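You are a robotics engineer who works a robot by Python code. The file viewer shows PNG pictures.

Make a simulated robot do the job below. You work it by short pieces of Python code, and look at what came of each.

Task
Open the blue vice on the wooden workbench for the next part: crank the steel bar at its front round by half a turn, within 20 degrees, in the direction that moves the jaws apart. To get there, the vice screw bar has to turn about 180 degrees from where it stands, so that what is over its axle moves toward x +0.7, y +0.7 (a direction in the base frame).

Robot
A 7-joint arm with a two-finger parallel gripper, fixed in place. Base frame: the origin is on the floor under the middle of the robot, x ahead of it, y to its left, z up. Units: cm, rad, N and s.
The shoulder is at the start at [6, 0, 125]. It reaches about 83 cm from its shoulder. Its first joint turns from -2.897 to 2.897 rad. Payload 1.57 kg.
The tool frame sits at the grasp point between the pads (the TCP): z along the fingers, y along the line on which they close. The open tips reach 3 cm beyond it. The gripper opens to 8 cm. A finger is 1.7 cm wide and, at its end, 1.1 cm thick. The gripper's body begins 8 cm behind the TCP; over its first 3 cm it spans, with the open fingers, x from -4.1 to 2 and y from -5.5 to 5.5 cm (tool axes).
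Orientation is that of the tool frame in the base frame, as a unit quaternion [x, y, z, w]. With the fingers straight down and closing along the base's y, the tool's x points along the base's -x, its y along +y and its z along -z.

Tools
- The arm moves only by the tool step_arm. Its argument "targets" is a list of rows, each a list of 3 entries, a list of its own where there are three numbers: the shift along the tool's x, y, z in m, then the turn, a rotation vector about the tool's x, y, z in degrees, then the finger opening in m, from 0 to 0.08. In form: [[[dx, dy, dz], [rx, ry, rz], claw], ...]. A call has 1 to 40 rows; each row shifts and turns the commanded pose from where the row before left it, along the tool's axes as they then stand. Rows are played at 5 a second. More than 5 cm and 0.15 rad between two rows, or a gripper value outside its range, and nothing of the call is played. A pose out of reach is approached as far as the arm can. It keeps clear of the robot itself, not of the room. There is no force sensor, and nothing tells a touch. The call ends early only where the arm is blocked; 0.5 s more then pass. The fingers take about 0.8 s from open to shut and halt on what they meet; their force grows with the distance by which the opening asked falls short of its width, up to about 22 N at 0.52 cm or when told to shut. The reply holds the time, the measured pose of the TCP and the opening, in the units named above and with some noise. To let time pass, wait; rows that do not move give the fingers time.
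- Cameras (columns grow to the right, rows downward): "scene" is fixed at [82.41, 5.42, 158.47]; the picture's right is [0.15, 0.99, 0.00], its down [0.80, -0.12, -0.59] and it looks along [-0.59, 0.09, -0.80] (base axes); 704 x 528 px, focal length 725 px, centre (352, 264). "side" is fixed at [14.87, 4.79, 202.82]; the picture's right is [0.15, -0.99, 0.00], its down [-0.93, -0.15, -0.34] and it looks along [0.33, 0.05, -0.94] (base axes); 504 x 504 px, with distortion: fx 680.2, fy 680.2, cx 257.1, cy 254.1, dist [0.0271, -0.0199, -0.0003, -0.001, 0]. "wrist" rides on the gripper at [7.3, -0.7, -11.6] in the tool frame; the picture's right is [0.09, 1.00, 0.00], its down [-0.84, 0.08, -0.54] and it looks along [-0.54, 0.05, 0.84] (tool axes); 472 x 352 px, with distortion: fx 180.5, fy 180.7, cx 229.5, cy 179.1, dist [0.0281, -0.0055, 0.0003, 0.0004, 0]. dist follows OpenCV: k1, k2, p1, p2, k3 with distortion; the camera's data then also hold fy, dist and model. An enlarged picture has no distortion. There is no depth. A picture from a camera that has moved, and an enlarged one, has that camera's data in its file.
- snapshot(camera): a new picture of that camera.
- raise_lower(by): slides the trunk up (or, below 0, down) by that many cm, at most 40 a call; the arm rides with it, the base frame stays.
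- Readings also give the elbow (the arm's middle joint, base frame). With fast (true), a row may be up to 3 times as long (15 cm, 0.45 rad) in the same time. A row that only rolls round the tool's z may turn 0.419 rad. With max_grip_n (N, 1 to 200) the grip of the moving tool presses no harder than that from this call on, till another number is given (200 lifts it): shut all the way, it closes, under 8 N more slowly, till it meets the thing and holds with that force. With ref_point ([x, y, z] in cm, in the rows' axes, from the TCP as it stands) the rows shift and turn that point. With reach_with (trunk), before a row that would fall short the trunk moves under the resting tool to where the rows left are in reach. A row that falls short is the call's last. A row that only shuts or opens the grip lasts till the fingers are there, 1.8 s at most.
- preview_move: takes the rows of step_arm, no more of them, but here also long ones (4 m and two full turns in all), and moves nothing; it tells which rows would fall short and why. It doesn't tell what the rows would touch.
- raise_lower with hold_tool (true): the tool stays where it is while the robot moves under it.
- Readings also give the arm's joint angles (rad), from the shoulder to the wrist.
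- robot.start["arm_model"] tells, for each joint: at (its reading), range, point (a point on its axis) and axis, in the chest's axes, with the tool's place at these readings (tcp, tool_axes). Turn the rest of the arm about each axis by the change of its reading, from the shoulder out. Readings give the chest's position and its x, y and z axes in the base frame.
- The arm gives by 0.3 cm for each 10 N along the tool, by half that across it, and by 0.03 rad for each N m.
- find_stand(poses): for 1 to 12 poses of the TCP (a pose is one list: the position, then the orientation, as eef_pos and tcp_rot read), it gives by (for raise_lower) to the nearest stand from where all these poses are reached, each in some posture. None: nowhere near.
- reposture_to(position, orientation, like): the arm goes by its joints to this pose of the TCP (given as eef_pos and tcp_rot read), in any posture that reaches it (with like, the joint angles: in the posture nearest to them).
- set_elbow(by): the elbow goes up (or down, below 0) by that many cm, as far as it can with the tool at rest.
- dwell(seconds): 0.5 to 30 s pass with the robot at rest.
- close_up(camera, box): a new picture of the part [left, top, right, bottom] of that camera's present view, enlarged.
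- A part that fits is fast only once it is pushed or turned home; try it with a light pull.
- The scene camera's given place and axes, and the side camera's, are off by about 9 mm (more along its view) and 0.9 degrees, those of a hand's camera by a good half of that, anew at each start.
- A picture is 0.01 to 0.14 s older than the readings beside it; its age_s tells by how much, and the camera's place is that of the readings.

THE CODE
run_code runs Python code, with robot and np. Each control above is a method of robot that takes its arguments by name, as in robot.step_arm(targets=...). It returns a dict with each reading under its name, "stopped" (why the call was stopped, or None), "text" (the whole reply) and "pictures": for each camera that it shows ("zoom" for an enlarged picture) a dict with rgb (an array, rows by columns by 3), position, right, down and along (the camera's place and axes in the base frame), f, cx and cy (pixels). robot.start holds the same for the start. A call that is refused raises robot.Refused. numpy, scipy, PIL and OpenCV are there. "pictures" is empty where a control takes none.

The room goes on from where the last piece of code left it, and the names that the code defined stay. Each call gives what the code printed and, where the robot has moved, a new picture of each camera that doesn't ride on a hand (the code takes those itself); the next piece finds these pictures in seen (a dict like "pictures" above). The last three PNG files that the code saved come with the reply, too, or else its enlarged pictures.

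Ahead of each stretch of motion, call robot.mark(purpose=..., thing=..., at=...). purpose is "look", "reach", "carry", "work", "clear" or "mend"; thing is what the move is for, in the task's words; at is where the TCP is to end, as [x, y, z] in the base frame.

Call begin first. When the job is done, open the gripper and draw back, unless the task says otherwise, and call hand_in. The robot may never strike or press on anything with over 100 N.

Request:
begin()

```text
The code runs in /workdir/runs/start0.
time: 0.0
eef_pos: [42.19, -8.18, 109.28]
tcp_rot: [0.001, 1.0, -0.001, 0.0]
opening: 8.01
joint angles: [1.136, 1.342, -1.189, 1.991, 1.506, -2.011, 0.798]
elbow: [21.19, -25.53, 119.42]
trunk travel left (down, up): [-62.5, 36.5]
chest position: [0.09, 0.12, 125.05]
chest axes: [[1.0, 0.0, 0.0], [0.0, 1.0, 0.0], [0.0, 0.0, 1.0]]
at 0 s; pictures: scene, side
```

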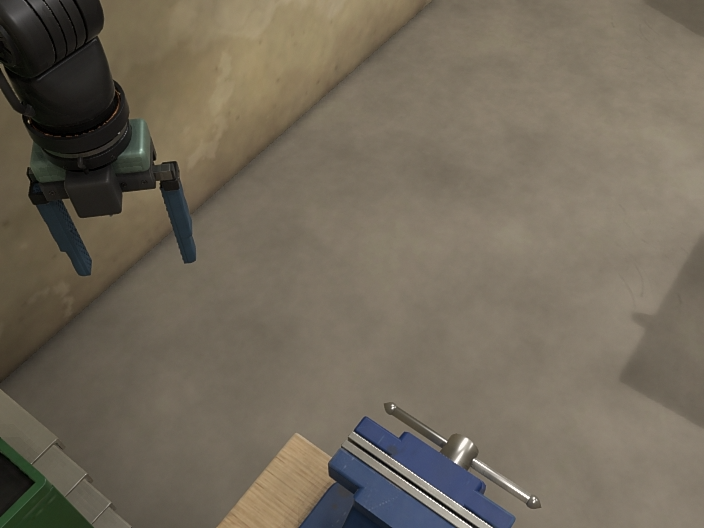

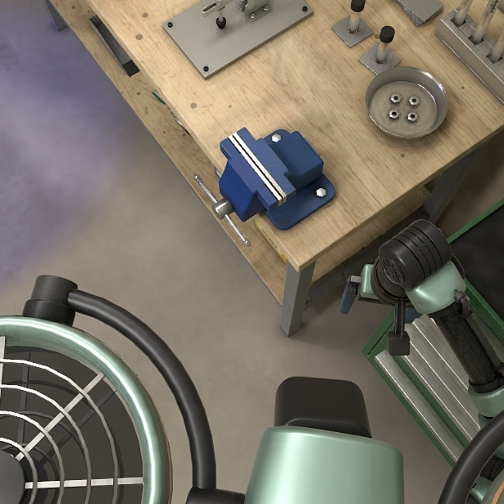

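```python
print(robot.start.keys())
print(robot.start['arm_model'])
for k,v in robot.start['pictures'].items():
    print(k,{a:b for a,b in v.items() if a!='rgb'})
from PIL import Image
z1=robot.close_up(camera='scene',box=[370,385,560,528])
z2=robot.close_up(camera='side',box=[170,150,280,260])
w=robot.snapshot(camera='wrist')
for n,z in (('z1',z1),('z2',z2),('w',w)):
    for k,v in z['pictures'].items():
        print(k,{a:b for a,b in v.items() if a!='rgb'},v['rgb'].shape)
        Image.fromarray(v['rgb']).save(n+'.png')
```

```text
dict_keys(['stopped', 'text', 'time', 'eef_pos', 'tcp_rot', 'opening', 'joint angles', 'elbow', 'trunk travel left (down, up)', 'chest position', 'chest axes', 'pictures', 'arm_model'])
{'at': [1.13534, 1.34129, -1.18805, 1.9916, 1.50604, -2.0101, 0.79762], 'range': [[-2.86234, 2.86234], [-1.15192, 2.16421], [-2.56563, 2.56563], [0.03491, 2.56563], [-2.86234, 2.86234], [-2.00713, 2.00713], [-3.00197, 3.00197]], 'point': [[6.0, 0.0, 9.0], [6.0, 0.0, 0.0], [9.7, -7.95, -2.05], [20.97, -25.54, -5.72], [29.26, -21.37, -1.82], [42.17, -8.16, 6.84], [42.16, -8.16, -0.16]], 'axis': [[0.0, 0.0, -1.0], [-0.9067, -0.4218, 0.0], [0.4107, -0.8829, -0.2274], [-0.2496, -0.3488, 0.9033], [0.6326, 0.6475, 0.4249], [0.7155, -0.6987, -0.0004], [-0.0006, 0.0, -1.0]], 'slides': [False, False, False, False, False, False, False], 'tcp': [42.16, -8.16, -15.66], 'tool_axes': [[-1.0, 0.0003, 0.0006], [0.0003, 1.0, 0.0], [-0.0006, 0.0, -1.0]]}
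scene {'position': array([ 82.41,   5.42, 158.47]), 'right': array([0.1517, 0.9884, 0.    ]), 'down': array([ 0.7954, -0.1221, -0.5937]), 'along': array([-0.5868,  0.0901, -0.8047]), 'f': 725.3, 'cx': 352.0, 'cy': 264.0, 'age_s': 0.1}
wrist {'position': array([ 34.94,  -8.9 , 120.95]), 'right': array([-9.180e-02,  9.958e-01,  1.000e-04]), 'down': array([0.8375, 0.0771, 0.5408]), 'along': array([ 0.5385,  0.0497, -0.8411]), 'f': 180.5, 'cx': 229.5, 'cy': 179.1, 'fy': 180.7, 'dist': array([ 0.0281, -0.0055,  0.0003,  0.0004,  0.    ]), 'model': 'radial', 'age_s': 0.037}
side {'position': array([ 14.87,   4.79, 202.82]), 'right': array([ 0.1548, -0.9879,  0.    ]), 'down': array([-0.9299, -0.1457, -0.3379]), 'along': array([ 0.3338,  0.0523, -0.9412]), 'f': 680.2, 'cx': 257.1, 'cy': 254.1, 'fy': 680.2, 'dist': array([ 0.0271, -0.0199, -0.0003, -0.001 ,  0.    ]), 'model': 'radial', 'age_s': 0.047}
zoom {'position': array([ 82.41,   5.42, 158.47]), 'right': array([0.1517, 0.9884, 0.    ]), 'down': array([ 0.7954, -0.1221, -0.5937]), 'along': array([-0.5868,  0.0901, -0.8047]), 'f': 2678.2, 'cx': -65.2, 'cy': -446.8, 'age_s': 0.1} (528, 704, 3)
zoom {'position': array([ 14.87,   4.79, 202.82]), 'right': array([ 0.1548, -0.9879,  0.    ]), 'down': array([-0.9299, -0.1457, -0.3379]), 'along': array([ 0.3338,  0.0523, -0.9412]), 'f': 3118.9, 'cx': 399.0, 'cy': 477.0, 'age_s': 0.047} (504, 504, 3)
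wrist {'position': array([ 34.94,  -8.9 , 120.95]), 'right': array([-9.180e-02,  9.958e-01,  1.000e-04]), 'down': array([0.8375, 0.0771, 0.5408]), 'along': array([ 0.5385,  0.0497, -0.8411]), 'f': 180.5, 'cx': 229.5, 'cy': 179.1, 'fy': 180.7, 'dist': array([ 0.0281, -0.0055,  0.0003,  0.0004,  0.    ]), 'model': 'radial', 'age_s': 0.037} (352, 472, 3)
at 0 s; pictures: z1.png, z2.png, w.png
```

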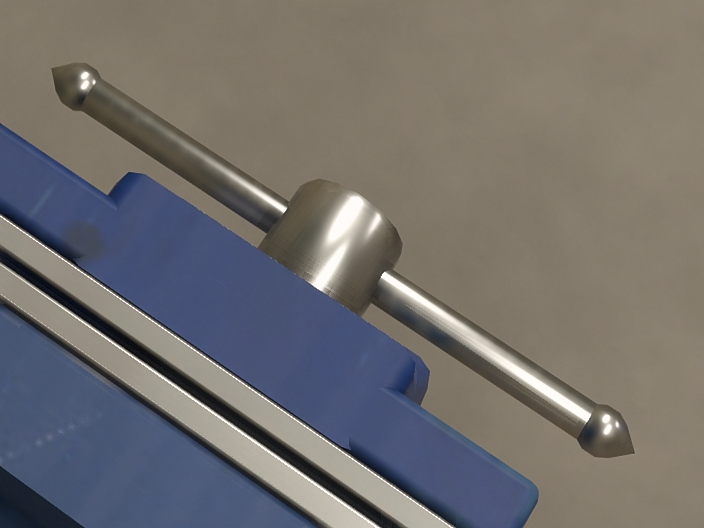

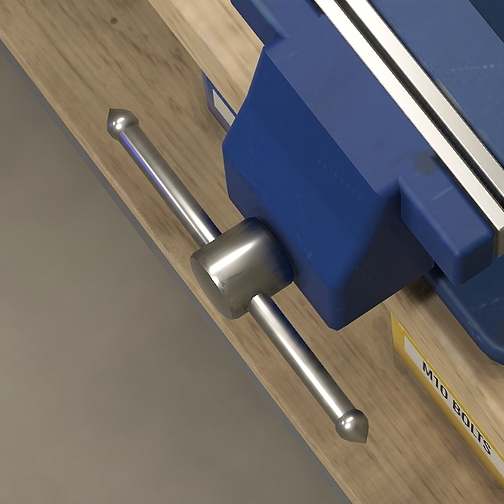

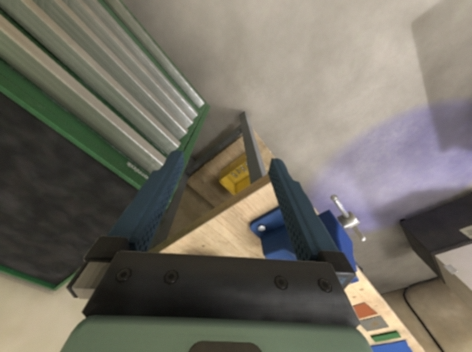

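```python
import cv2
def ray(c,uv):
    u,v=uv
    if 'dist' in c:
        K=np.array([[c['f'],0,c['cx']],[0,c['fy'],c['cy']],[0,0,1]])
        p=cv2.undistortPoints(np.array([[[u,v]]],float),K,np.array(c['dist']))[0,0]
        x,y=p
    else:
        x=(u-c['cx'])/c['f'];y=(v-c['cy'])/c['f']
    d=c['along']+x*c['right']+y*c['down']
    return np.array(c['position'],float),d/np.linalg.norm(d)
def tri(*obs):
    A=np.zeros((3,3));b=np.zeros(3);rs=[]
    for c,uv in obs:
        o,d=ray(c,uv);M=np.eye(3)-np.outer(d,d);A+=M;b+=M@o;rs.append((o,M))
    p=np.linalg.solve(A,b)
    return p,[round(float(np.linalg.norm(M@(p-o))),2) for o,M in rs]
def proj(c,p):
    q=np.array(p)-c['position'];x=q@c['right']/(q@c['along']);y=q@c['down']/(q@c['along'])
    if 'dist' in c:
        k1,k2,p1,p2,k3=c['dist'];r2=x*x+y*y;s=1+k1*r2+k2*r2*r2
        x,y=x*s+2*p1*x*y+p2*(r2+2*x*x),y*s+p1*(r2+2*y*y)+2*p2*x*y
    return np.array([c['cx']+c['f']*x,c['cy']+c.get('fy',c['f'])*y])
np.set_printoptions(precision=3,suppress=True)
Z1=z1['pictures']['zoom'];Z2=z2['pictures']['zoom'];W0=w['pictures']['wrist']
A=tri((Z1,(52,68)),(Z2,(366,443)));B=tri((Z1,(635,453)),(Z2,(110,108)))
print(A,B,np.linalg.norm(A[0]-B[0]),(A[0]+B[0])/2,(B[0]-A[0])/np.linalg.norm(A[0]-B[0]))
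Ab=tri((Z1,(77,86)),(Z2,(352,425)));Bb=tri((Z1,(604,432)),(Z2,(121,124)))
print(Ab,Bb,np.linalg.norm(Ab[0]-Bb[0]))
print(proj(W0,A[0]),proj(W0,B[0]))
z3=robot.close_up(camera='side',box=[180,105,350,275])
z4=robot.close_up(camera='scene',box=[250,380,560,528])
z5=robot.close_up(camera='wrist',box=[300,175,400,250])
for n,z in (('z3',z3),('z4',z4),('z5',z5)):
    for k,v in z['pictures'].items():
        Image.fromarray(v['rgb']).save(n+'.png')
```

```text
(array([53.663, 12.442, 96.666]), [0.37, 0.37]) (array([65.295, 23.931, 97.156]), [0.26, 0.26]) 16.35702916270354 [59.479 18.187 96.911] [0.711 0.702 0.03 ]
(array([54.258, 13.011, 96.704]), [0.32, 0.32]) (array([64.717, 23.397, 97.118]), [0.25, 0.25]) 14.745697801871213
[342.428 203.385] [374.389 252.287]
at 0 s; pictures: z3.png, z4.png, z5.png
```

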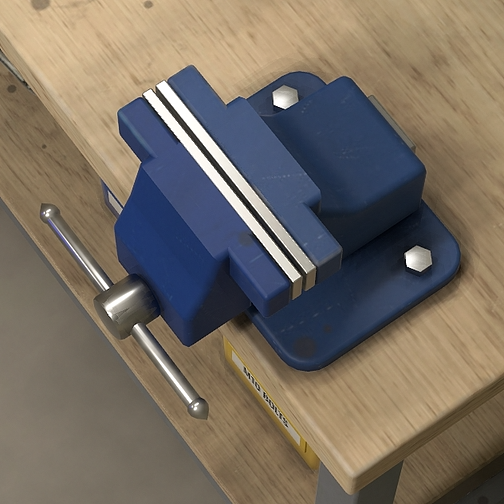

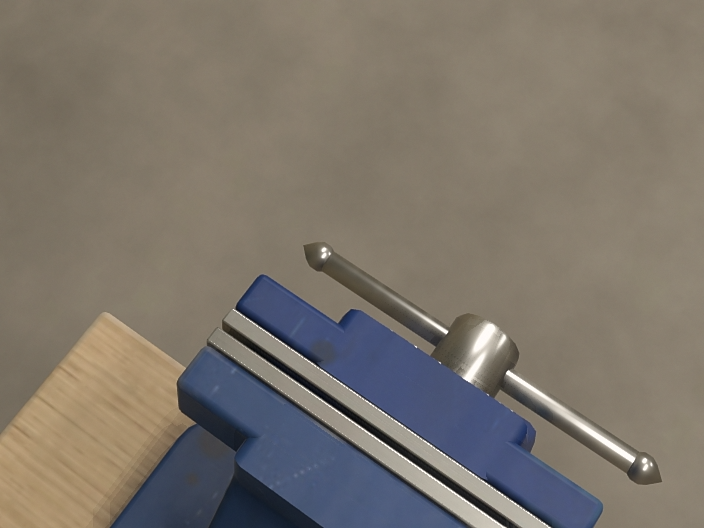

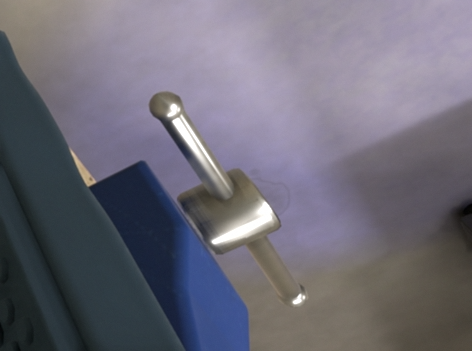

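```python
def zoom(cam,box,name=None):
    z=robot.close_up(camera=cam,box=box)['pictures']['zoom']
    if name: Image.fromarray(z['rgb']).save(name+'.png')
    return z
Z3=z3['pictures']['zoom'];Z4=z4['pictures']['zoom'];Z5=z5['pictures']['zoom']
Z6=zoom('scene',[20,140,220,290],'z6')
Z7=zoom('side',[330,240,430,340],'z7')
Z8=zoom('wrist',[150,130,330,265],'z8')
for z in (Z5,Z6,Z7,Z8): print({a:b for a,b in z.items() if a!='rgb'})
```

```text
{'position': array([ 34.94,  -8.9 , 120.95]), 'right': array([-0.092,  0.996,  0.   ]), 'down': array([0.838, 0.077, 0.541]), 'along': array([ 0.538,  0.05 , -0.841]), 'f': 852.4, 'cx': -323.5, 'cy': 19.1, 'age_s': 0.037}
{'position': array([ 82.41,   5.42, 158.47]), 'right': array([0.152, 0.988, 0.   ]), 'down': array([ 0.795, -0.122, -0.594]), 'along': array([-0.587,  0.09 , -0.805]), 'f': 2553.2, 'cx': 1168.6, 'cy': 436.5, 'age_s': 0.1}
{'position': array([ 14.87,   4.79, 202.82]), 'right': array([ 0.155, -0.988,  0.   ]), 'down': array([-0.93 , -0.146, -0.338]), 'along': array([ 0.334,  0.052, -0.941]), 'f': 3429.0, 'cx': -367.3, 'cy': 71.0, 'age_s': 0.047}
{'position': array([ 34.94,  -8.9 , 120.95]), 'right': array([-0.092,  0.996,  0.   ]), 'down': array([0.838, 0.077, 0.541]), 'along': array([ 0.538,  0.05 , -0.841]), 'f': 471.8, 'cx': 209.0, 'cy': 127.9, 'age_s': 0.037}
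at 0 s; pictures: z6.png, z7.png, z8.png
```

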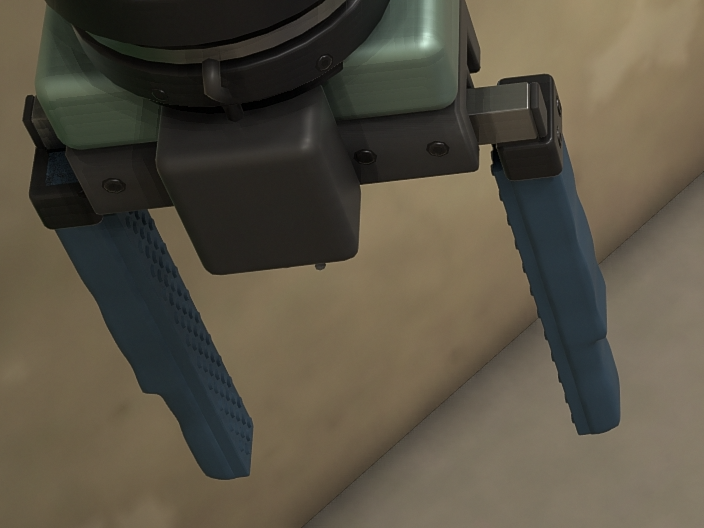

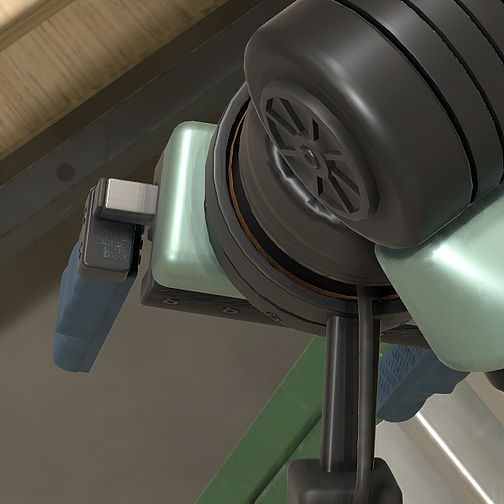

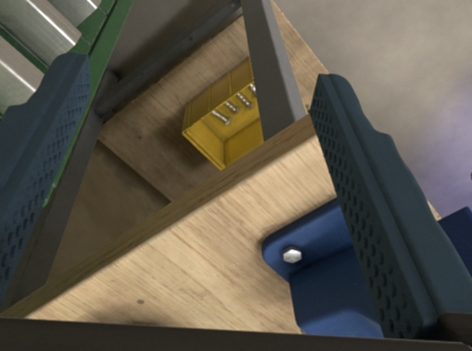

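```python
from scipy.spatial.transform import Rotation as R
from scipy.optimize import least_squares
tcp0=np.array(robot.start['eef_pos']);R0=R.from_quat(robot.start['tcp_rot'])
def adj(c,p,Rt=None):
    c=dict(c);r=R.from_rotvec(p[3:] if Rt is None else Rt.apply(p[3:]))
    c['position']=c['position']+(p[:3] if Rt is None else Rt.apply(p[:3]))
    for k in('right','down','along'):c[k]=r.apply(c[k])
    return c
obs=[('Ab','s',Z1,(77,86),1.5),('Ab','d',Z2,(352,425),1.5),('Ab','w',Z5,(166,107),1.5),
('Bb','s',Z1,(604,432),1.5),('Bb','d',Z2,(121,124),1.5),('Bb','w',Z5,(295,294),2),
('At','s',Z1,(52,68),1.5),('At','d',Z2,(366,443),1.5),('Bt','s',Z1,(635,453),1.5),('Bt','d',Z2,(110,108),1.5),
('bolt','d',Z3,(418,259),1.5),('bolt','w',Z8,(292,256),1.5),
('corner','s',Z4,(105,312),3),('corner','d',Z3,(357,480),4),
('j1','s',Z4,(233,309),2),('j1','d',Z3,(293,281),2),
('j2','s',Z4,(208,342),2),('j2','d',Z3,(316,266),2),
('f1','s',Z6,(597,433),4),('f2','s',Z6,(229,478),4),('f3','d',Z7,(71,372),4)]
known={'f1':tcp0+R0.apply([-0.7,4.55,3]),'f2':tcp0+R0.apply([-0.7,-4.55,3]),'f3':tcp0+R0.apply([0.7,4.55,3])}
Rts={id(Z5):R0,id(Z8):R0}
def ba(obs,known):
    names=sorted({o[0] for o in obs})
    x0=[np.zeros(18)]+[known[n] if n in known else tri(*[(o[2],o[3]) for o in obs if o[0]==n])[0] for n in names]
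    x0=np.concatenate(x0)
    def res(x,verbose=False):
        cp={'s':x[:6],'d':x[6:12],'w':x[12:18]};P=dict(zip(names,x[18:].reshape(-1,3)));r=[]
        for n,k,c,uv,s in obs:
            e=proj(adj(c,cp[k],Rts.get(id(c)) if k=='w' else None),P[n])-uv
            if verbose:print(n,k,e)
            r+=list(e/s)
        for k,m in(('s',1),('d',1),('w',.55)):
            r+=list(cp[k][:3]/(0.65*m))+list(cp[k][3:]/(np.radians(0.6)*m))
        for n in known:
            if n in P: r+=list((P[n]-known[n])/0.2)
        return np.array(r)
    s=least_squares(res,x0);res(s.x,True)
    C=np.linalg.inv(s.jac.T@s.jac);sd=np.sqrt(np.diag(C))
    P=dict(zip(names,s.x[18:].reshape(-1,3)))
    for i,n in enumerate(names):print(n,P[n],sd[18+3*i:21+3*i])
    print('cost',s.cost)
    for i in range(3):print(s.x[6*i:6*i+3],np.degrees(s.x[6*i+3:6*i+6]))
    return P,{'s':s.x[:6],'d':s.x[6:12],'w':s.x[12:18]}
P,cp=ba(obs,known)
d=P['Bb']-P['Ab'];print((P['Ab']+P['Bb'])/2,np.linalg.norm(d),d/np.linalg.norm(d))
```

```text
Ab s [0.395 0.148]
Ab d [ 1.237 -0.233]
Ab w [ 0.788 -0.6  ]
Bb s [ 0.267 -0.059]
Bb d [0.087 0.486]
Bb w [-0.673  0.798]
At s [-0.344  0.049]
At d [-0.479 -0.112]
Bt s [-0.189  0.029]
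Bt d [-0.289 -0.115]
bolt d [-0.479  0.231]
bolt w [-0.699  0.407]
corner s [-1.508  0.204]
corner d [-3.569 -0.476]
j1 s [ 0.166 -0.023]
j1 d [0.246 0.048]
j2 s [-0.012  0.002]
j2 d [-0.018 -0.003]
f1 s [-0.259 -0.551]
f2 s [ 0.321 -0.446]
f3 d [-0.142 -0.725]
Ab [54.298 12.987 94.37 ] [0.205 0.19  0.37 ]
At [53.681 12.422 94.341] [0.204 0.187 0.364]
Bb [64.994 23.829 94.198] [0.274 0.266 0.447]
Bt [65.6   24.39  94.227] [0.28  0.274 0.473]
bolt [66.842  1.833 91.578] [0.356 0.221 0.581]
corner [53.176  3.616 89.295] [0.246 0.207 0.524]
f1 [ 42.943  -3.619 106.234] [0.169 0.138 0.183]
f2 [ 42.919 -12.776 106.273] [0.17  0.146 0.182]
f3 [ 41.44   -3.657 106.257] [0.175 0.147 0.198]
j1 [ 59.405   8.57  102.405] [0.202 0.183 0.345]
j2 [ 60.49    7.491 102.393] [0.203 0.182 0.347]
cost 4.683470101164458
[ 0.499 -0.162  0.209] [-0.479 -0.477 -0.105]
[ 0.193 -0.058 -0.493] [-0.032  0.35   0.495]
[ 0.283  0.199 -0.299] [-0.162 -0.036  0.041]
[59.646 18.408 94.284] 15.2312967266756 [ 0.702  0.712 -0.011]
at 0 s; pictures: none, as the robot has not moved
```

```python
C=(P['Ab']+P['Bb'])/2
u=np.array([0.703,0.711,0]);u/=np.linalg.norm(u)
a=np.array([u[1],-u[0],0]);up=np.array([0,0,1.])
print('turn about +a moves top toward',np.cross(a,up))
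def onz(c,uv,z):
    o,d=ray(c,uv);return o+d*(z-o[2])/d[2]
def loc(p):q=p-C;return np.array([q@u,q@a,q[2]])
Z1a=adj(Z1,cp['s']);Z2a=adj(Z2,cp['d']);Z3a=adj(Z3,cp['d']);Z4a=adj(Z4,cp['s']);Z5a=adj(Z5,cp['w'],R0)
for n in P:print(n,loc(P[n]))
print('front face top corners',[ (loc(p),e) for p,e in [tri((Z1a,(133,173)),(Z2a,(338,328))),tri((Z1a,(427,365)),(Z2a,(222,150))),tri((Z1a,(133,173)),(Z2a,(330,290)))]])
def rows_between(p0,r0,p1,r1,n,g0,g1):
    rv=(r0.inv()*r1).as_rotvec();out=[]
    for i in range(1,n+1):
        s=i/n;out.append((p0+(p1-p0)*s,r0*R.from_rotvec(rv*s),g0+(g1-g0)*s))
    return out
def to_rows(p,r,poses):
    rows=[]
    for p1,r1,g in poses:
        rows.append([[float(x) for x in r.inv().apply(p1-p)/100],[float(x) for x in (r.inv()*r1).as_rotvec(degrees=True)],float(g)])
        p,r=p1,r1
    return rows
def crank_pose(th,sx,rad=5.6,back=2.0,C_=None):
    C_=C if C_ is None else C_
    rot=R.from_rotvec(-a*th)
    x=sx*u;Rg=R.from_matrix(np.c_[x,np.cross(a,x),a])
    return C_+rot.apply(-u*rad)-a*back,rot*Rg
print(crank_pose(np.pi/2,1)[0])
for sx in(1,-1):
  for dz in (15,20):
    off=up*dz
    pg,Rg=crank_pose(0,sx)
    print('=====',sx,dz,'turn',np.degrees((R0.inv()*Rg).magnitude()))
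    poses=[(pg-a*7+off,Rg,.04),(pg+off,Rg,.04)]
    poses+=[(crank_pose(t,sx)[0]+off,crank_pose(t,sx)[1],.04) for t in np.linspace(0,np.pi,13)[1:]]
    poses+=[(poses[-1][0]-a*8,poses[-1][1],.04)]
    print(robot.preview_move(targets=to_rows(tcp0,R0,poses))['text'])
```

```text
turn about +a moves top toward [-0.703 -0.711  0.   ]
Ab [-7.615  0.009  0.086]
At [-8.45  -0.034  0.057]
Bb [ 7.615 -0.009 -0.086]
Bt [ 8.44   0.028 -0.057]
bolt [-6.727 16.771 -2.706]
corner [-15.067   5.799  -4.989]
f1 [-27.407   3.609  11.95 ]
f2 [-33.935  10.03   11.99 ]
f3 [-28.49    2.567  11.973]
j1 [-7.165  6.745  8.122]
j2 [-7.169  8.276  8.109]
front face top corners [(array([-4.756,  1.583,  1.487]), [0.16, 0.16]), (array([3.484, 1.963, 2.27 ]), [0.01, 0.01]), (array([-4.206,  2.028,  3.222]), [0.47, 0.47])]
[58.224 19.814 99.884]
===== 1 15 turn 148.33514592535772
would fall short: row 1, 2, 3, 4, 5, 6, 7 (row 1: joint 6, 7 at its end (1 is at the shoulder); short by 10.4 cm and 0.89 rad; another posture of the arm reaches the last pose; with reach_with the robot looks for a place from which the rows are in reach)
===== 1 20 turn 148.33514592535772
would fall short: row 1, 2, 3, 4, 5, 6, 7 (row 1: joint 6, 7 at its end (1 is at the shoulder); short by 10.5 cm and 0.89 rad; another posture of the arm reaches the last pose; with reach_with the robot looks for a place from which the rows are in reach)
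===== -1 15 turn 98.4798716681248
every row is in reach
===== -1 20 turn 98.4798716681248
every row is in reach
at 0 s; pictures: scene, side
```

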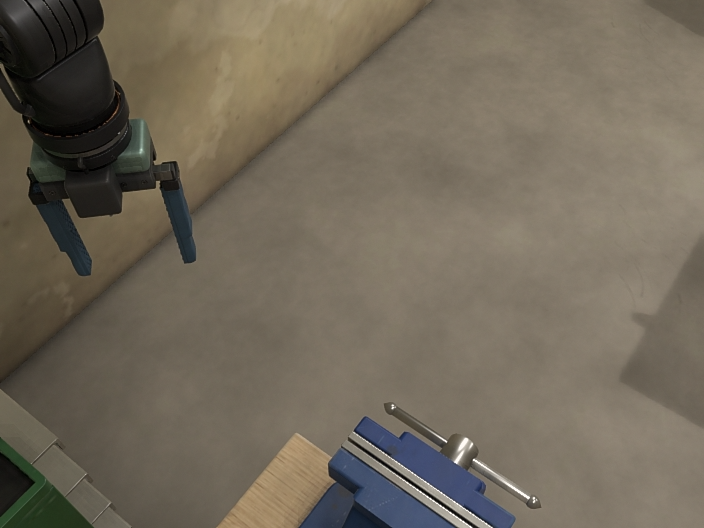

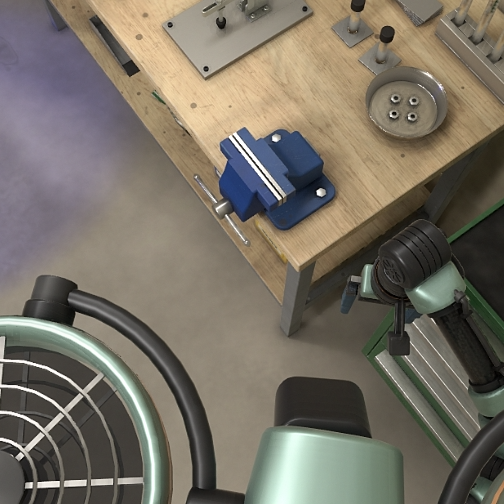

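```python
def ease(n,k=3):
    v=np.array([min(1,(i+1)/k,(n-i)/k) for i in range(n)]);return np.cumsum(v)/v.sum()
def line(p0,r0,p1,r1,n,g0,g1,k=3):
    rv=(r0.inv()*r1).as_rotvec()
    return [(p0+(p1-p0)*s,r0*R.from_rotvec(rv*s),g0+(g1-g0)*s) for s in ease(n,k)]
def show(r):
    print({k:v for k,v in r.items() if k not in('pictures','text')})
DZ=18
pg,Rg=crank_pose(0,-1)
pre=pg-a*6.5
tgt=pre+up*DZ
poses=line(tcp0,R0,tgt,Rg,15,0.08,0.04)
rows=to_rows(tcp0,R0,poses)
pv=robot.preview_move(targets=rows)['text'];print(pv)
if 'every row' in pv:
    robot.mark(purpose='reach',thing='steel bar of the blue vice',at=[float(x) for x in tgt])
    r=robot.step_arm(targets=rows);show(r)
    print(tgt,Rg.as_quat())
    r1=r
    W1=robot.snapshot(camera='wrist')['pictures']['wrist'];Image.fromarray(W1['rgb']).save('w1.png')
    print([proj(W1,P[n]) for n in('Ab','Bb')])
```

```text
every row is in reach
{'stopped': None, 'time': 3.5, 'eef_pos': [49.62, 20.44, 112.51], 'tcp_rot': [-0.273, 0.654, -0.651, 0.273], 'opening': 4.03, 'joint angles': [-0.511, 1.962, -2.56, 1.543, 1.269, -2.012, 1.007], 'elbow': [30.36, 15.6, 134.13], "joints allow a turn about the tool's z of": [1.92, -4.014], 'trunk travel left (down, up)': [-62.5, 36.5], 'chest position': [-0.12, 0.09, 125.16], 'chest axes': [[1.0, 0.0, 0.0001], [0.0, 1.0, 0.0], [-0.0001, 0.0, 1.0]]}
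[ 49.664  20.402 112.284] [-0.272  0.653 -0.653  0.272]
[array([392.458, 134.147]), array([337.413, 227.991])]
at 4 s; pictures: scene, side, w1.png
```

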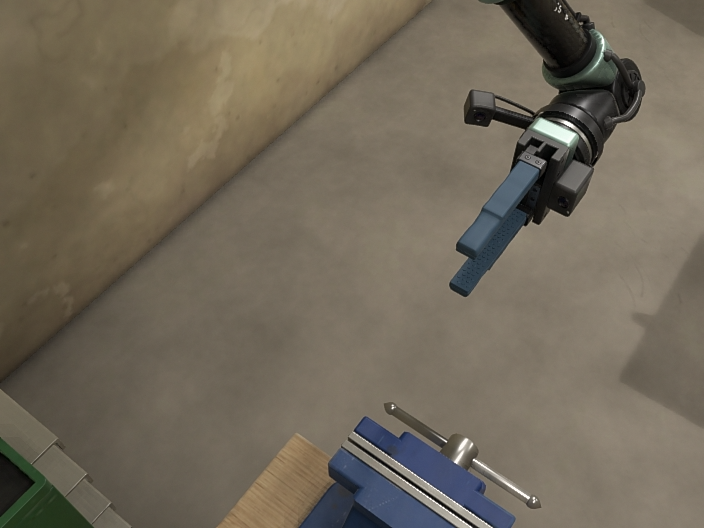

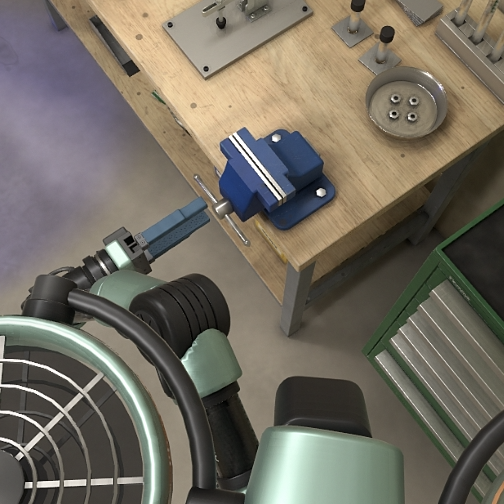

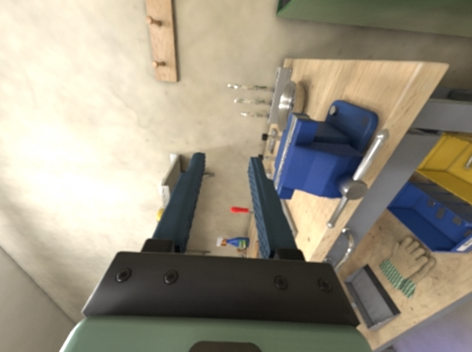

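```python
Z9=zoom('wrist',[270,100,430,240],'z9')
Z10=zoom('scene',[425,190,565,310],'z10')
Z11=zoom('side',[140,165,260,285],'z11')
tcp1=np.array(r1['eef_pos']);R1=R.from_quat(r1['tcp_rot'])
for z,k in((Z10,'s'),(Z11,'d')):
    print([proj(adj(z,cp[k]),tcp1+R1.apply([0,y,3])) for y in(-2.55,2.55)])
print([proj(adj(Z9,cp['w'],R1),P[n]) for n in('Ab','Bb','bolt','j1','j2')])
```

```text
[array([216.417, 265.15 ]), array([184.528, 431.515])]
[array([269.626, 156.084]), array([279.761, 215.183])]
[array([327.452,  89.088]), array([199.752, 317.811]), array([200.607,  29.66 ]), array([108.588,  45.259]), array([100.788,  38.625])]
at 4 s; pictures: z9.png, z10.png, z11.png
```

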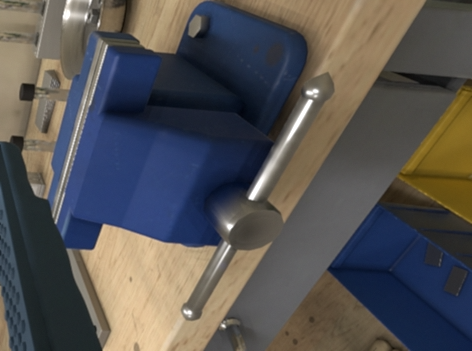

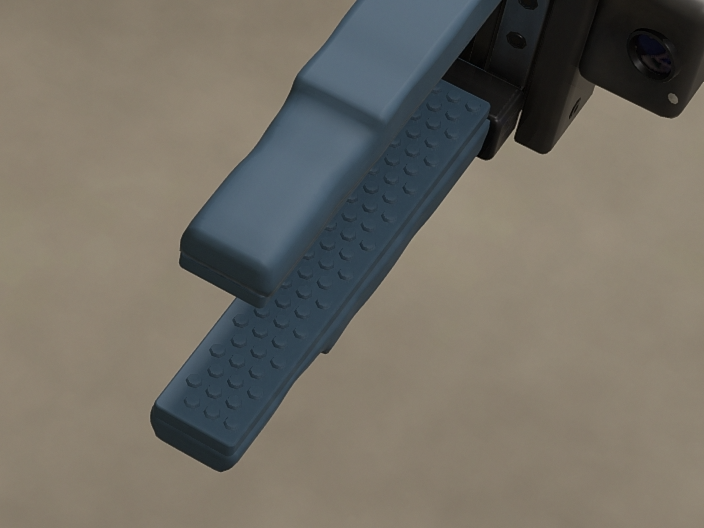

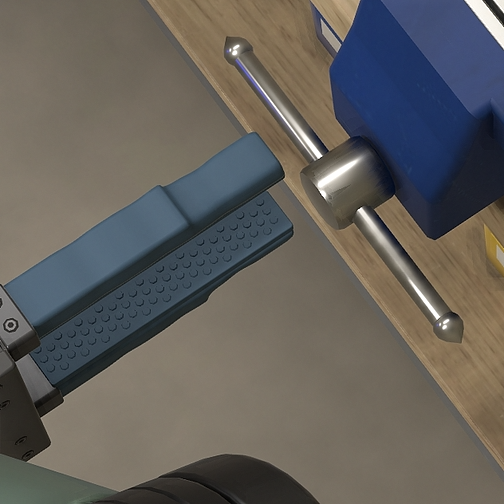

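```python
Rts[id(Z9)]=R1
obs2=obs+[('Ab','w',Z9,(318,89),1.5),('At','w',Z9,(328,72),1.5),('Bb','w',Z9,(191,311),1.5),('bolt','w',Z9,(197,25),2),
('g1','s',Z10,(220,284),3),('g2','s',Z10,(194,425),3),('g2','d',Z11,(282,211),3)]
known2=dict(known);known2['g1']=tcp1+R1.apply([0,-2.0,3]);known2['g2']=tcp1+R1.apply([0,2.0,3])
P,cp=ba(obs2,known2)
d=P['Bb']-P['Ab'];print((P['Ab']+P['Bb'])/2,np.linalg.norm(d),d/np.linalg.norm(d),known2)
C=(P['Ab']+P['Bb'])/2
for dz in (15,18,20):
    off=up*dz
    pg,Rg=crank_pose(0,-1)
    poses=[(pg+off,Rg,.04)]
    poses+=[(crank_pose(t,-1)[0]+off,crank_pose(t,-1)[1],.04) for t in np.linspace(0,np.pi*1.05,25)[1:]]
    poses+=[(poses[-1][0]-a*8,poses[-1][1],.04)]
    print(dz,robot.preview_move(targets=to_rows(tcp1,R1,poses))['text'])
```

```text
Ab s [0.708 0.276]
Ab d [ 1.185 -0.077]
Ab w [ 0.764 -0.575]
Bb s [ 0.084 -0.106]
Bb d [0.233 0.551]
Bb w [-0.932  1.671]
At s [-0.023  0.014]
At d [-0.397 -0.534]
Bt s [-0.165  0.023]
Bt d [-0.254 -0.103]
bolt d [0.056 0.612]
bolt w [-0.469 -0.329]
corner s [-1.839  0.232]
corner d [-4.369 -0.591]
j1 s [ 0.085 -0.011]
j1 d [0.126 0.025]
j2 s [-0.212  0.027]
j2 d [-0.322 -0.059]
f1 s [-0.237 -0.617]
f2 s [-0.015 -0.695]
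f3 d [ 0.297 -0.579]
Ab w [-0.098 -0.566]
At w [ 0.289 -0.626]
Bb w [0.268 0.832]
bolt w [-1.244  1.274]
g1 s [-0.007  0.213]
g2 s [-0.799 -0.258]
g2 d [-1.662 -0.189]
Ab [54.317 12.961 94.634] [0.134 0.07  0.086]
At [53.711 12.398 94.629] [0.133 0.074 0.101]
Bb [64.973 23.684 94.668] [0.178 0.096 0.106]
Bt [65.576 24.243 94.707] [0.182 0.106 0.161]
bolt [66.708  1.708 91.987] [0.227 0.115 0.213]
corner [53.175  3.648 89.487] [0.208 0.14  0.402]
f1 [ 42.948  -3.621 106.231] [0.158 0.121 0.176]
f2 [ 42.937 -12.745 106.249] [0.162 0.14  0.177]
f3 [ 41.448  -3.617 106.255] [0.144 0.129 0.196]
g1 [ 51.716  18.335 114.531] [0.147 0.115 0.17 ]
g2 [ 51.868  18.312 110.462] [0.12  0.094 0.131]
j1 [ 59.408   8.532 102.644] [0.14  0.092 0.194]
j2 [ 60.488   7.457 102.63 ] [0.142 0.093 0.199]
cost 7.900665614786488
[ 0.332 -0.381  0.026] [-0.245 -0.48  -0.058]
[ 0.194  0.254 -0.332] [-0.082  0.343  0.152]
[ 0.518  0.076 -0.572] [-0.205 -0.324  0.11 ]
[59.645 18.323 94.651] 15.117810204183103 [0.705 0.709 0.002] {'f1': array([ 42.899,  -3.637, 106.271]), 'f2': array([ 42.881, -12.737, 106.289]), 'f3': array([ 41.499,  -3.635, 106.271]), 'g1': array([ 51.76 ,  18.326, 114.498]), 'g2': array([ 51.753,  18.342, 110.498])}
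15 every row is in reach
18 every row is in reach
20 every row is in reach
at 4 s; pictures: scene, side
```

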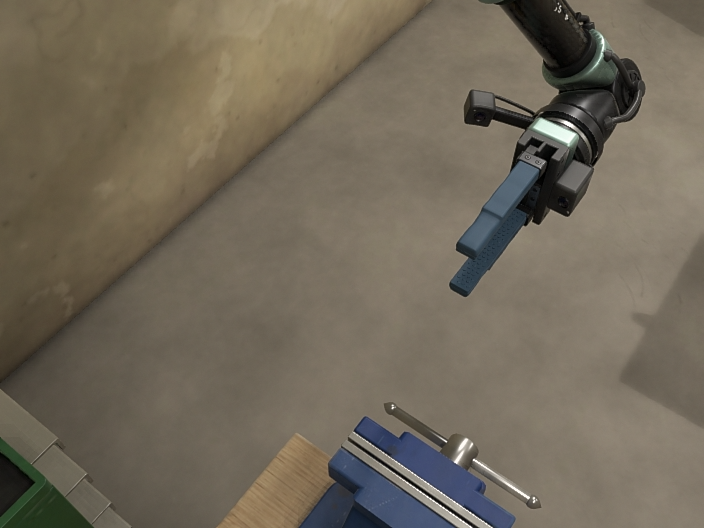

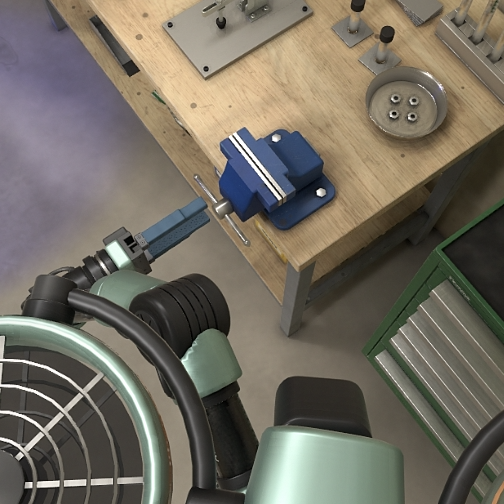

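```python
by=float(C[2]-tcp1[2])
robot.mark(purpose='reach',thing='steel bar of the blue vice',at=[float(tcp1[0]),float(tcp1[1]),float(C[2])])
r2=robot.raise_lower(by=by);show(r2)
tcp2=np.array(r2['eef_pos']);R2=R.from_quat(r2['tcp_rot'])
W2=robot.snapshot(camera='wrist')['pictures']['wrist'];Image.fromarray(W2['rgb']).save('w2.png')
Z12=zoom('wrist',[160,90,330,260],'z12')
Z13=zoom('scene',[360,310,560,520],'z13')
print([proj(adj(Z12,cp['w'],R2),P[n]) for n in('Ab','At','Bb','Bt')])
print([proj(adj(Z13,cp['s']),tcp2+R2.apply([0,y,3])) for y in(-2.,2.)])
```

```text
{'stopped': None, 'time': 6.3, 'eef_pos': [49.61, 20.36, 94.56], 'tcp_rot': [-0.273, 0.654, -0.65, 0.274], 'opening': 4.03, 'joint angles': [-0.508, 1.969, -2.559, 1.55, 1.271, -2.011, 1.007], 'elbow': [30.1, 15.49, 116.32], 'trunk travel left (down, up)': [-44.6, 54.4], 'chest position': [-0.05, -0.08, 107.26], 'chest axes': [[1.0, 0.0, 0.0], [0.0, 1.0, 0.0], [0.0, 0.0, 1.0]]}
[array([204.3  ,  66.615]), array([205.769,  51.358]), array([186.427, 263.378]), array([185.286, 270.524])]
[array([304.25 , 144.232]), array([295.101, 191.438])]
at 6 s; pictures: scene, side, w2.png, z12.png, z13.png
```

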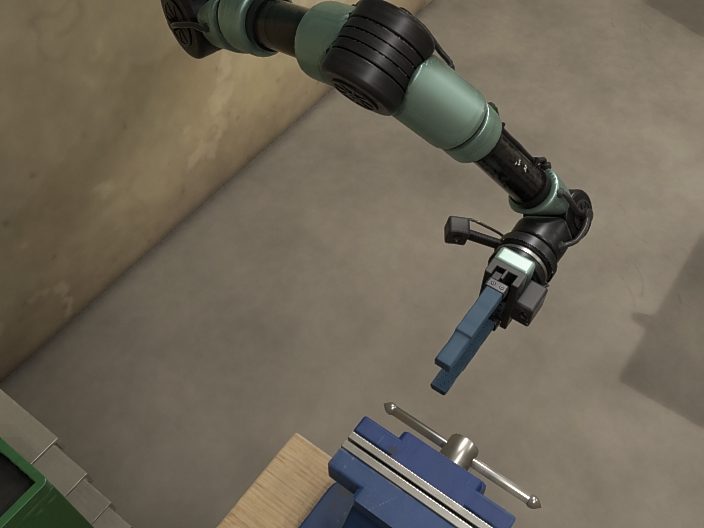

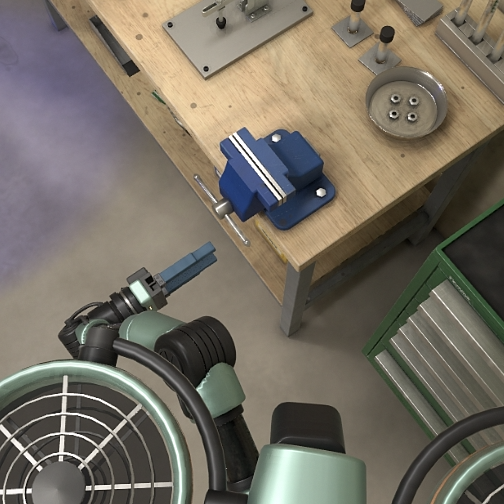

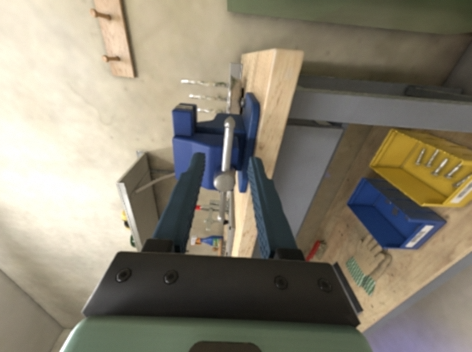

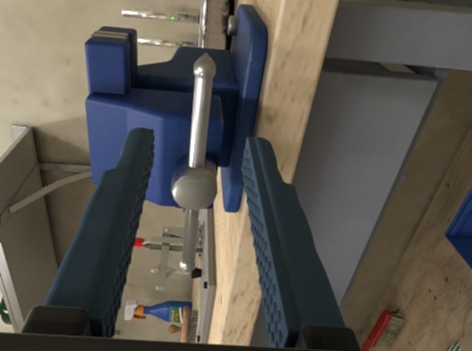

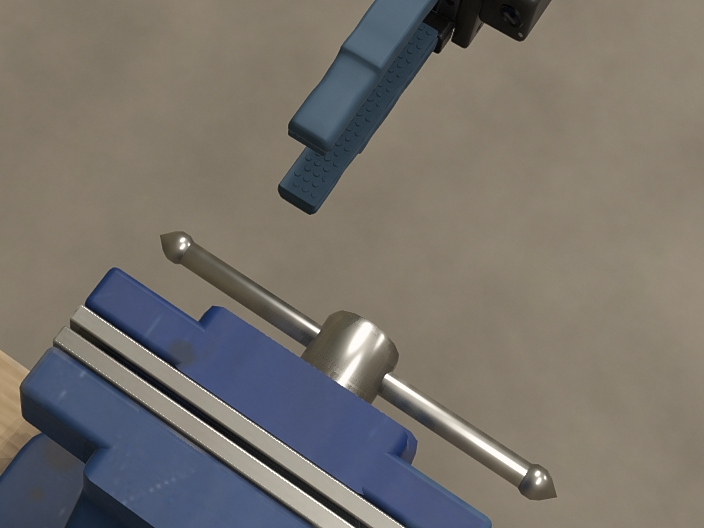

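```python
Rts[id(Z12)]=R2
obs3=obs2+[('Ab','w',Z12,(204.5,68),1.5),('At','w',Z12,(206,53),1.5),('Bb','w',Z12,(186.5,264),1.5),
('h1','s',Z13,(307,143.5),3),('h2','s',Z13,(297,196),3)]
known3=dict(known2);known3['h1']=tcp2+R2.apply([0,-2.0,3]);known3['h2']=tcp2+R2.apply([0,2.0,3])
import io,contextlib
with contextlib.redirect_stdout(io.StringIO()): P,cp=ba(obs3,known3)
d=P['Bb']-P['Ab'];C=(P['Ab']+P['Bb'])/2;print(C,np.linalg.norm(d),d/np.linalg.norm(d),P['j2']-P['j1'])
u=d*[1,1,0];u/=np.linalg.norm(u);a=np.array([u[1],-u[0],0])
Z1a=adj(Z1,cp['s']);Z2a=adj(Z2,cp['d']);Z9a=adj(Z9,cp['w'],R1)
for uv in[(250,217),(293,278),(194,254),(238,318),(128,140),(140,133)]:print('side',uv,loc(onz(Z2a,uv,C[2])))
for uv in[(300,185),(402,245),(260,245),(362,315)]:print('scene',uv,loc(onz(Z1a,uv,C[2])))
for o in[((Z2a,(338,328)),(Z9a,(275,141))),((Z2a,(318,296)),(Z9a,(218,140)))]:
    p,e=tri(*o);print(loc(p),e)
Z14=zoom('side',[195,165,275,245],'z14')
Z15=zoom('wrist',[195,105,265,200],'z15')
```

```text
[59.608 18.294 94.663] 15.106990092605052 [0.705 0.709 0.004] [ 1.079 -1.074 -0.015]
side (250, 217) [1.519 1.751 0.   ]
side (293, 278) [-1.471  1.613  0.   ]
side (194, 254) [ 1.519 -0.825  0.   ]
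side (238, 318) [-1.58  -0.984  0.   ]
side (128, 140) [ 6.875 -0.156  0.   ]
side (140, 133) [6.848 0.381 0.   ]
scene (300, 185) [-1.523 -1.056  0.   ]
scene (402, 245) [ 1.34 -1.2   0.  ]
scene (260, 245) [-1.502  0.866  0.   ]
scene (362, 315) [1.451 0.914 0.   ]
[-3.809  2.052 -1.124] [0.08, 0.08]
[-3.752  1.4    2.56 ] [0.22, 0.22]
at 6 s; pictures: z14.png, z15.png
```

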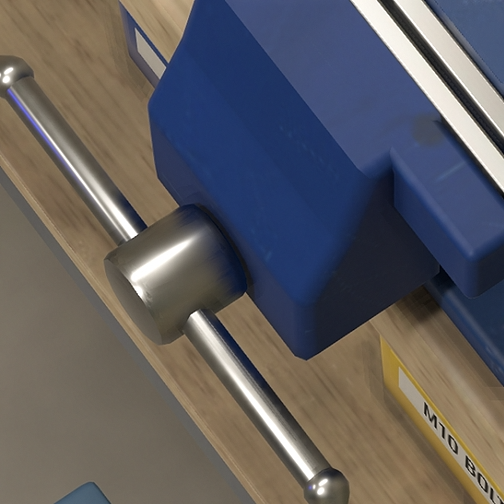

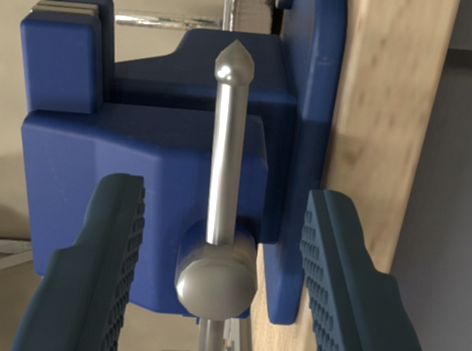

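```python
RAD,BACK=5.6,1.9
pg,Rg=crank_pose(0,-1,RAD,BACK)
poses=line(tcp2,R2,pg,Rg,7,0.04,0.028)+[(pg,Rg,0.028),(pg,Rg,0.0)]
rows=to_rows(tcp2,R2,poses)
pv=robot.preview_move(targets=rows)['text'];print(pv)
if 'every row' in pv:
    robot.mark(purpose='reach',thing='steel bar of the blue vice',at=[float(x) for x in pg])
    r3=robot.step_arm(targets=rows);show(r3);print(pg,Rg.as_quat())
    tcp3=np.array(r3['eef_pos']);R3=R.from_quat(r3['tcp_rot'])
    Z16=zoom('wrist',[170,110,290,260],'z16')
    Z17=zoom('scene',[360,350,560,520],'z17')
    Z18=zoom('side',[180,165,280,265],'z18')
```

```text
every row is in reach
{'stopped': None, 'time': 9.2, 'eef_pos': [54.36, 15.61, 94.65], 'tcp_rot': [-0.275, 0.654, -0.652, 0.267], 'opening': 0.96, 'joint angles': [-0.321, 1.95, -2.505, 1.562, 1.098, -1.972, 0.934], 'elbow': [32.53, 10.8, 116.15], "joints allow a turn about the tool's z of": [2.094, -3.84], 'trunk travel left (down, up)': [-44.6, 54.4], 'chest position': [0.01, 0.03, 107.14], 'chest axes': [[1.0, 0.0, -0.0003], [0.0, 1.0, 0.0001], [0.0003, -0.0001, 1.0]]}
[54.311 15.665 94.663] [-0.271  0.653 -0.653  0.271]
at 9 s; pictures: scene, side, z16.png, z17.png, z18.png
```

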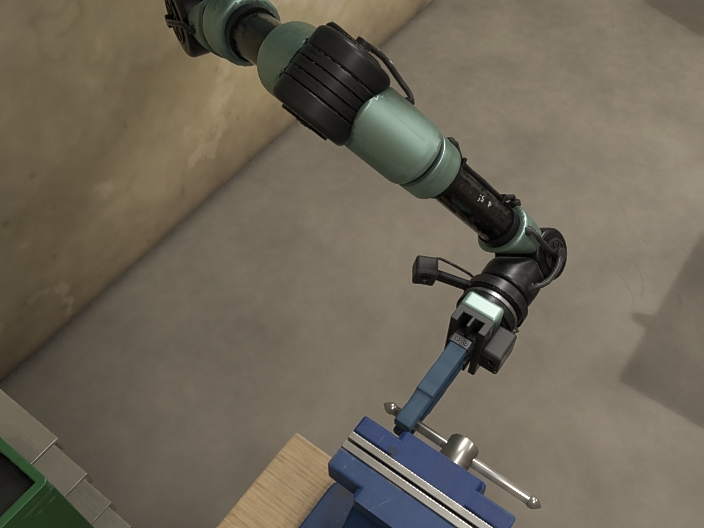

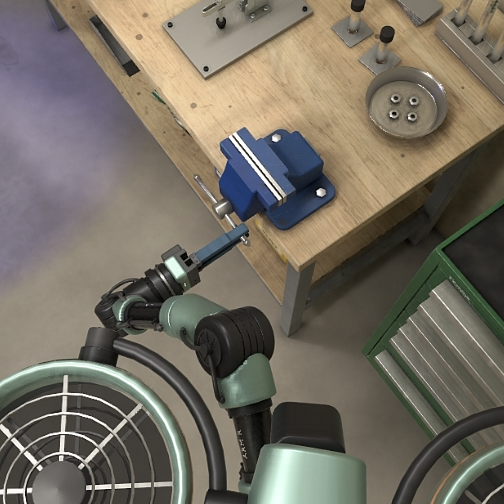

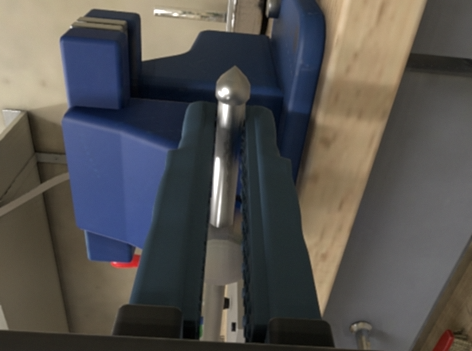

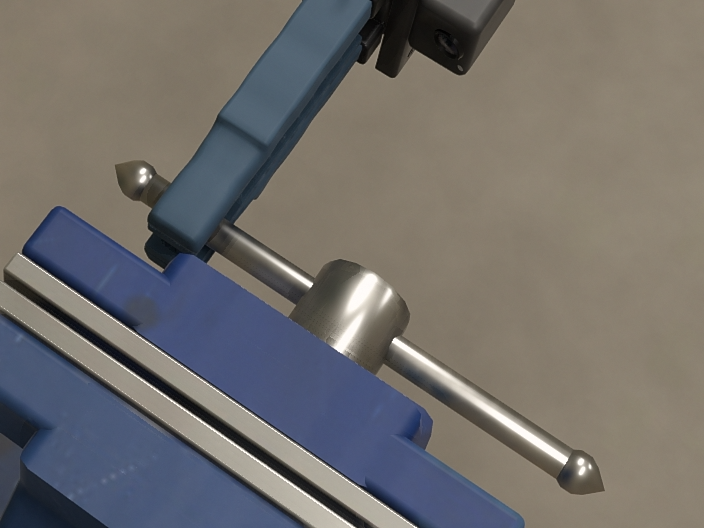

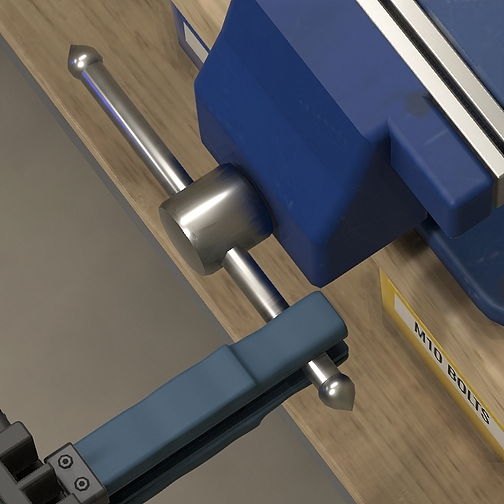

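```python
poses=[]
for s in ease(36,4):
    p_,r_=crank_pose(np.pi*s,-1,RAD,BACK+0.15*s);poses.append((p_,r_,0.0))
rows=to_rows(pg,Rg,poses)
print(rows[10],poses[17][0],poses[-1][0])
pv=robot.preview_move(targets=rows)['text'];print(pv)
if 'every row' in pv:
    robot.mark(purpose='work',thing='steel bar of the blue vice',at=[float(x) for x in poses[-1][0]])
    r4=robot.step_arm(targets=rows);show(r4);print(poses[-1][0],poses[-1][1].as_quat())
    pe,Re=poses[-1][:2]
    tcp4=np.array(r4['eef_pos']);R4=R.from_quat(r4['tcp_rot'])
    print('turned',(R4*R3.inv()).as_rotvec(degrees=True))
    Z19=zoom('wrist',[170,110,290,260],'z19')
    Z20=zoom('scene',[360,350,560,520],'z20')
    Z21=zoom('side',[170,150,280,260],'z21')
```

```text
[[-0.00025357233590728883, -0.00532313842503423, -4.5454545454544124e-05], [-2.3863170417516974e-15, 1.5908780278344649e-15, -5.454545454545447], 0.0] [ 58.209  19.687 100.263] [62.106 23.709 94.663]
every row is in reach
{'stopped': None, 'time': 16.7, 'eef_pos': [61.99, 23.51, 94.82], 'tcp_rot': [0.656, 0.268, 0.272, 0.651], 'opening': 1.01, 'joint angles': [-0.496, 1.66, -2.379, 0.808, 0.836, -1.841, -2.634], 'elbow': [31.53, 15.91, 107.4], "joints allow a turn about the tool's z of": [6.109, -0.349], 'trunk travel left (down, up)': [-44.6, 54.4], 'chest position': [-0.02, -0.02, 106.51], 'chest axes': [[1.0, 0.0, 0.0003], [0.0, 1.0, 0.0001], [-0.0003, -0.0001, 1.0]]}
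[62.106 23.709 94.663] [-0.653 -0.271 -0.271 -0.653]
turned [-126.548  126.603    1.011]
at 17 s; pictures: scene, side, z19.png, z20.png, z21.png
```

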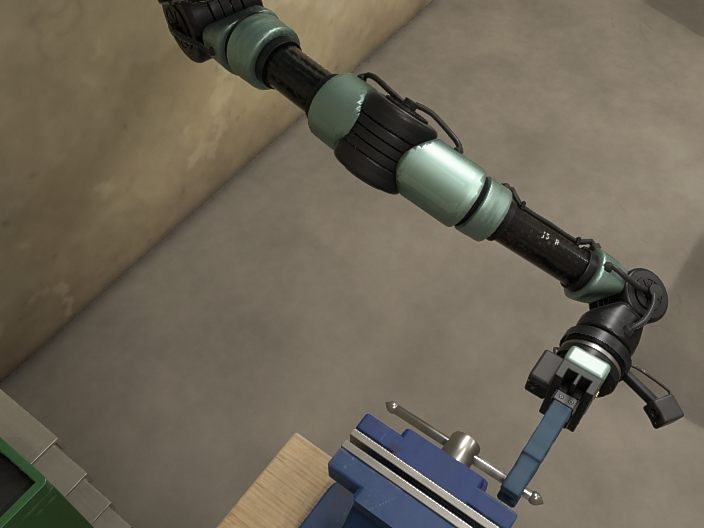

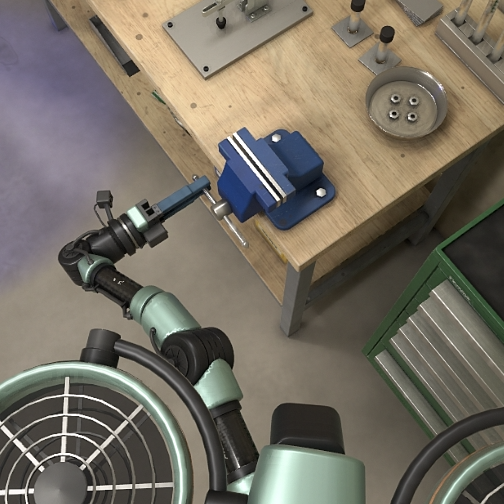

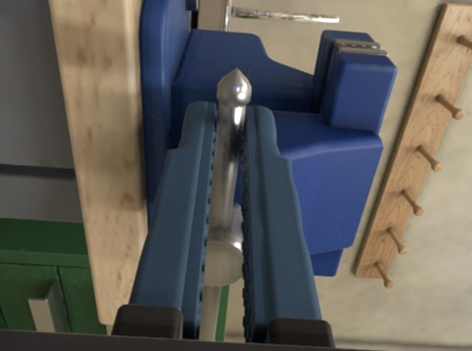

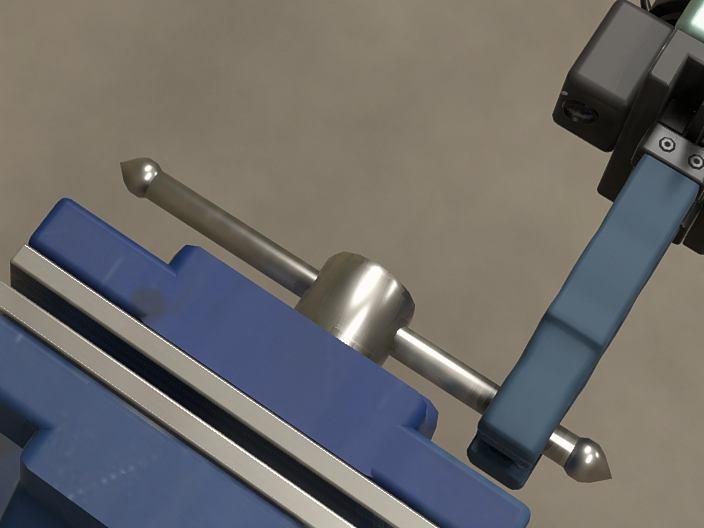

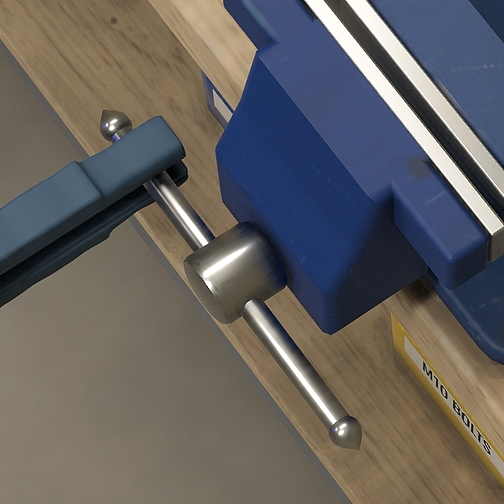

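```python
e1,_=tri((adj(Z20,cp['s']),(612,478)),(adj(Z21,cp['d']),(104,109)))
e2,_=tri((adj(Z20,cp['s']),(120,163)),(adj(Z21,cp['d']),(360,450)))
l1,l2=loc(e1),loc(e2);dd=l1-l2
d0=loc(P['At'])-loc(P['Bt'])
ang=np.degrees(np.arctan2(dd[2],-dd[0])-np.arctan2(d0[2],-d0[0]))%360
print(l1,l2,'turned',ang)
if abs(ang-180)<8:
    pb=pe-a*8
    poses=[(pe,Re,0.035)]+line(pe,Re,pb,Re,8,0.035,0.08)
    rows=to_rows(pe,Re,poses)
    pv=robot.preview_move(targets=rows)['text'];print(pv)
    if 'every row' in pv:
        robot.mark(purpose='clear',thing='steel bar of the blue vice',at=[float(x) for x in pb])
        r5=robot.step_arm(targets=rows);show(r5)
        Z22=zoom('scene',[370,385,560,528],'z22')
        Z23=zoom('side',[170,150,280,260],'z23')
        W3=robot.snapshot(camera='wrist')['pictures']['wrist'];Image.fromarray(W3['rgb']).save('w3.png')
```

```text
[ 8.348 -0.24   0.356] [-8.394 -0.315 -0.342] turned 177.96876351292096
every row is in reach
{'stopped': None, 'time': 19.6, 'eef_pos': [56.54, 29.23, 94.69], 'tcp_rot': [0.655, 0.272, 0.27, 0.652], 'opening': 7.79, 'joint angles': [-0.642, 1.621, -2.334, 0.745, 0.843, -1.955, -2.658], 'elbow': [28.76, 19.74, 106.13], "joints allow a turn about the tool's z of": [5.585, -0.349], 'trunk travel left (down, up)': [-44.0, 55.0], 'chest position': [-0.0, -0.01, 106.51], 'chest axes': [[1.0, 0.0, 0.0], [0.0, 1.0, 0.0], [0.0, 0.0, 1.0]]}
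at 20 s; pictures: scene, side, z22.png, z23.png, w3.png
```

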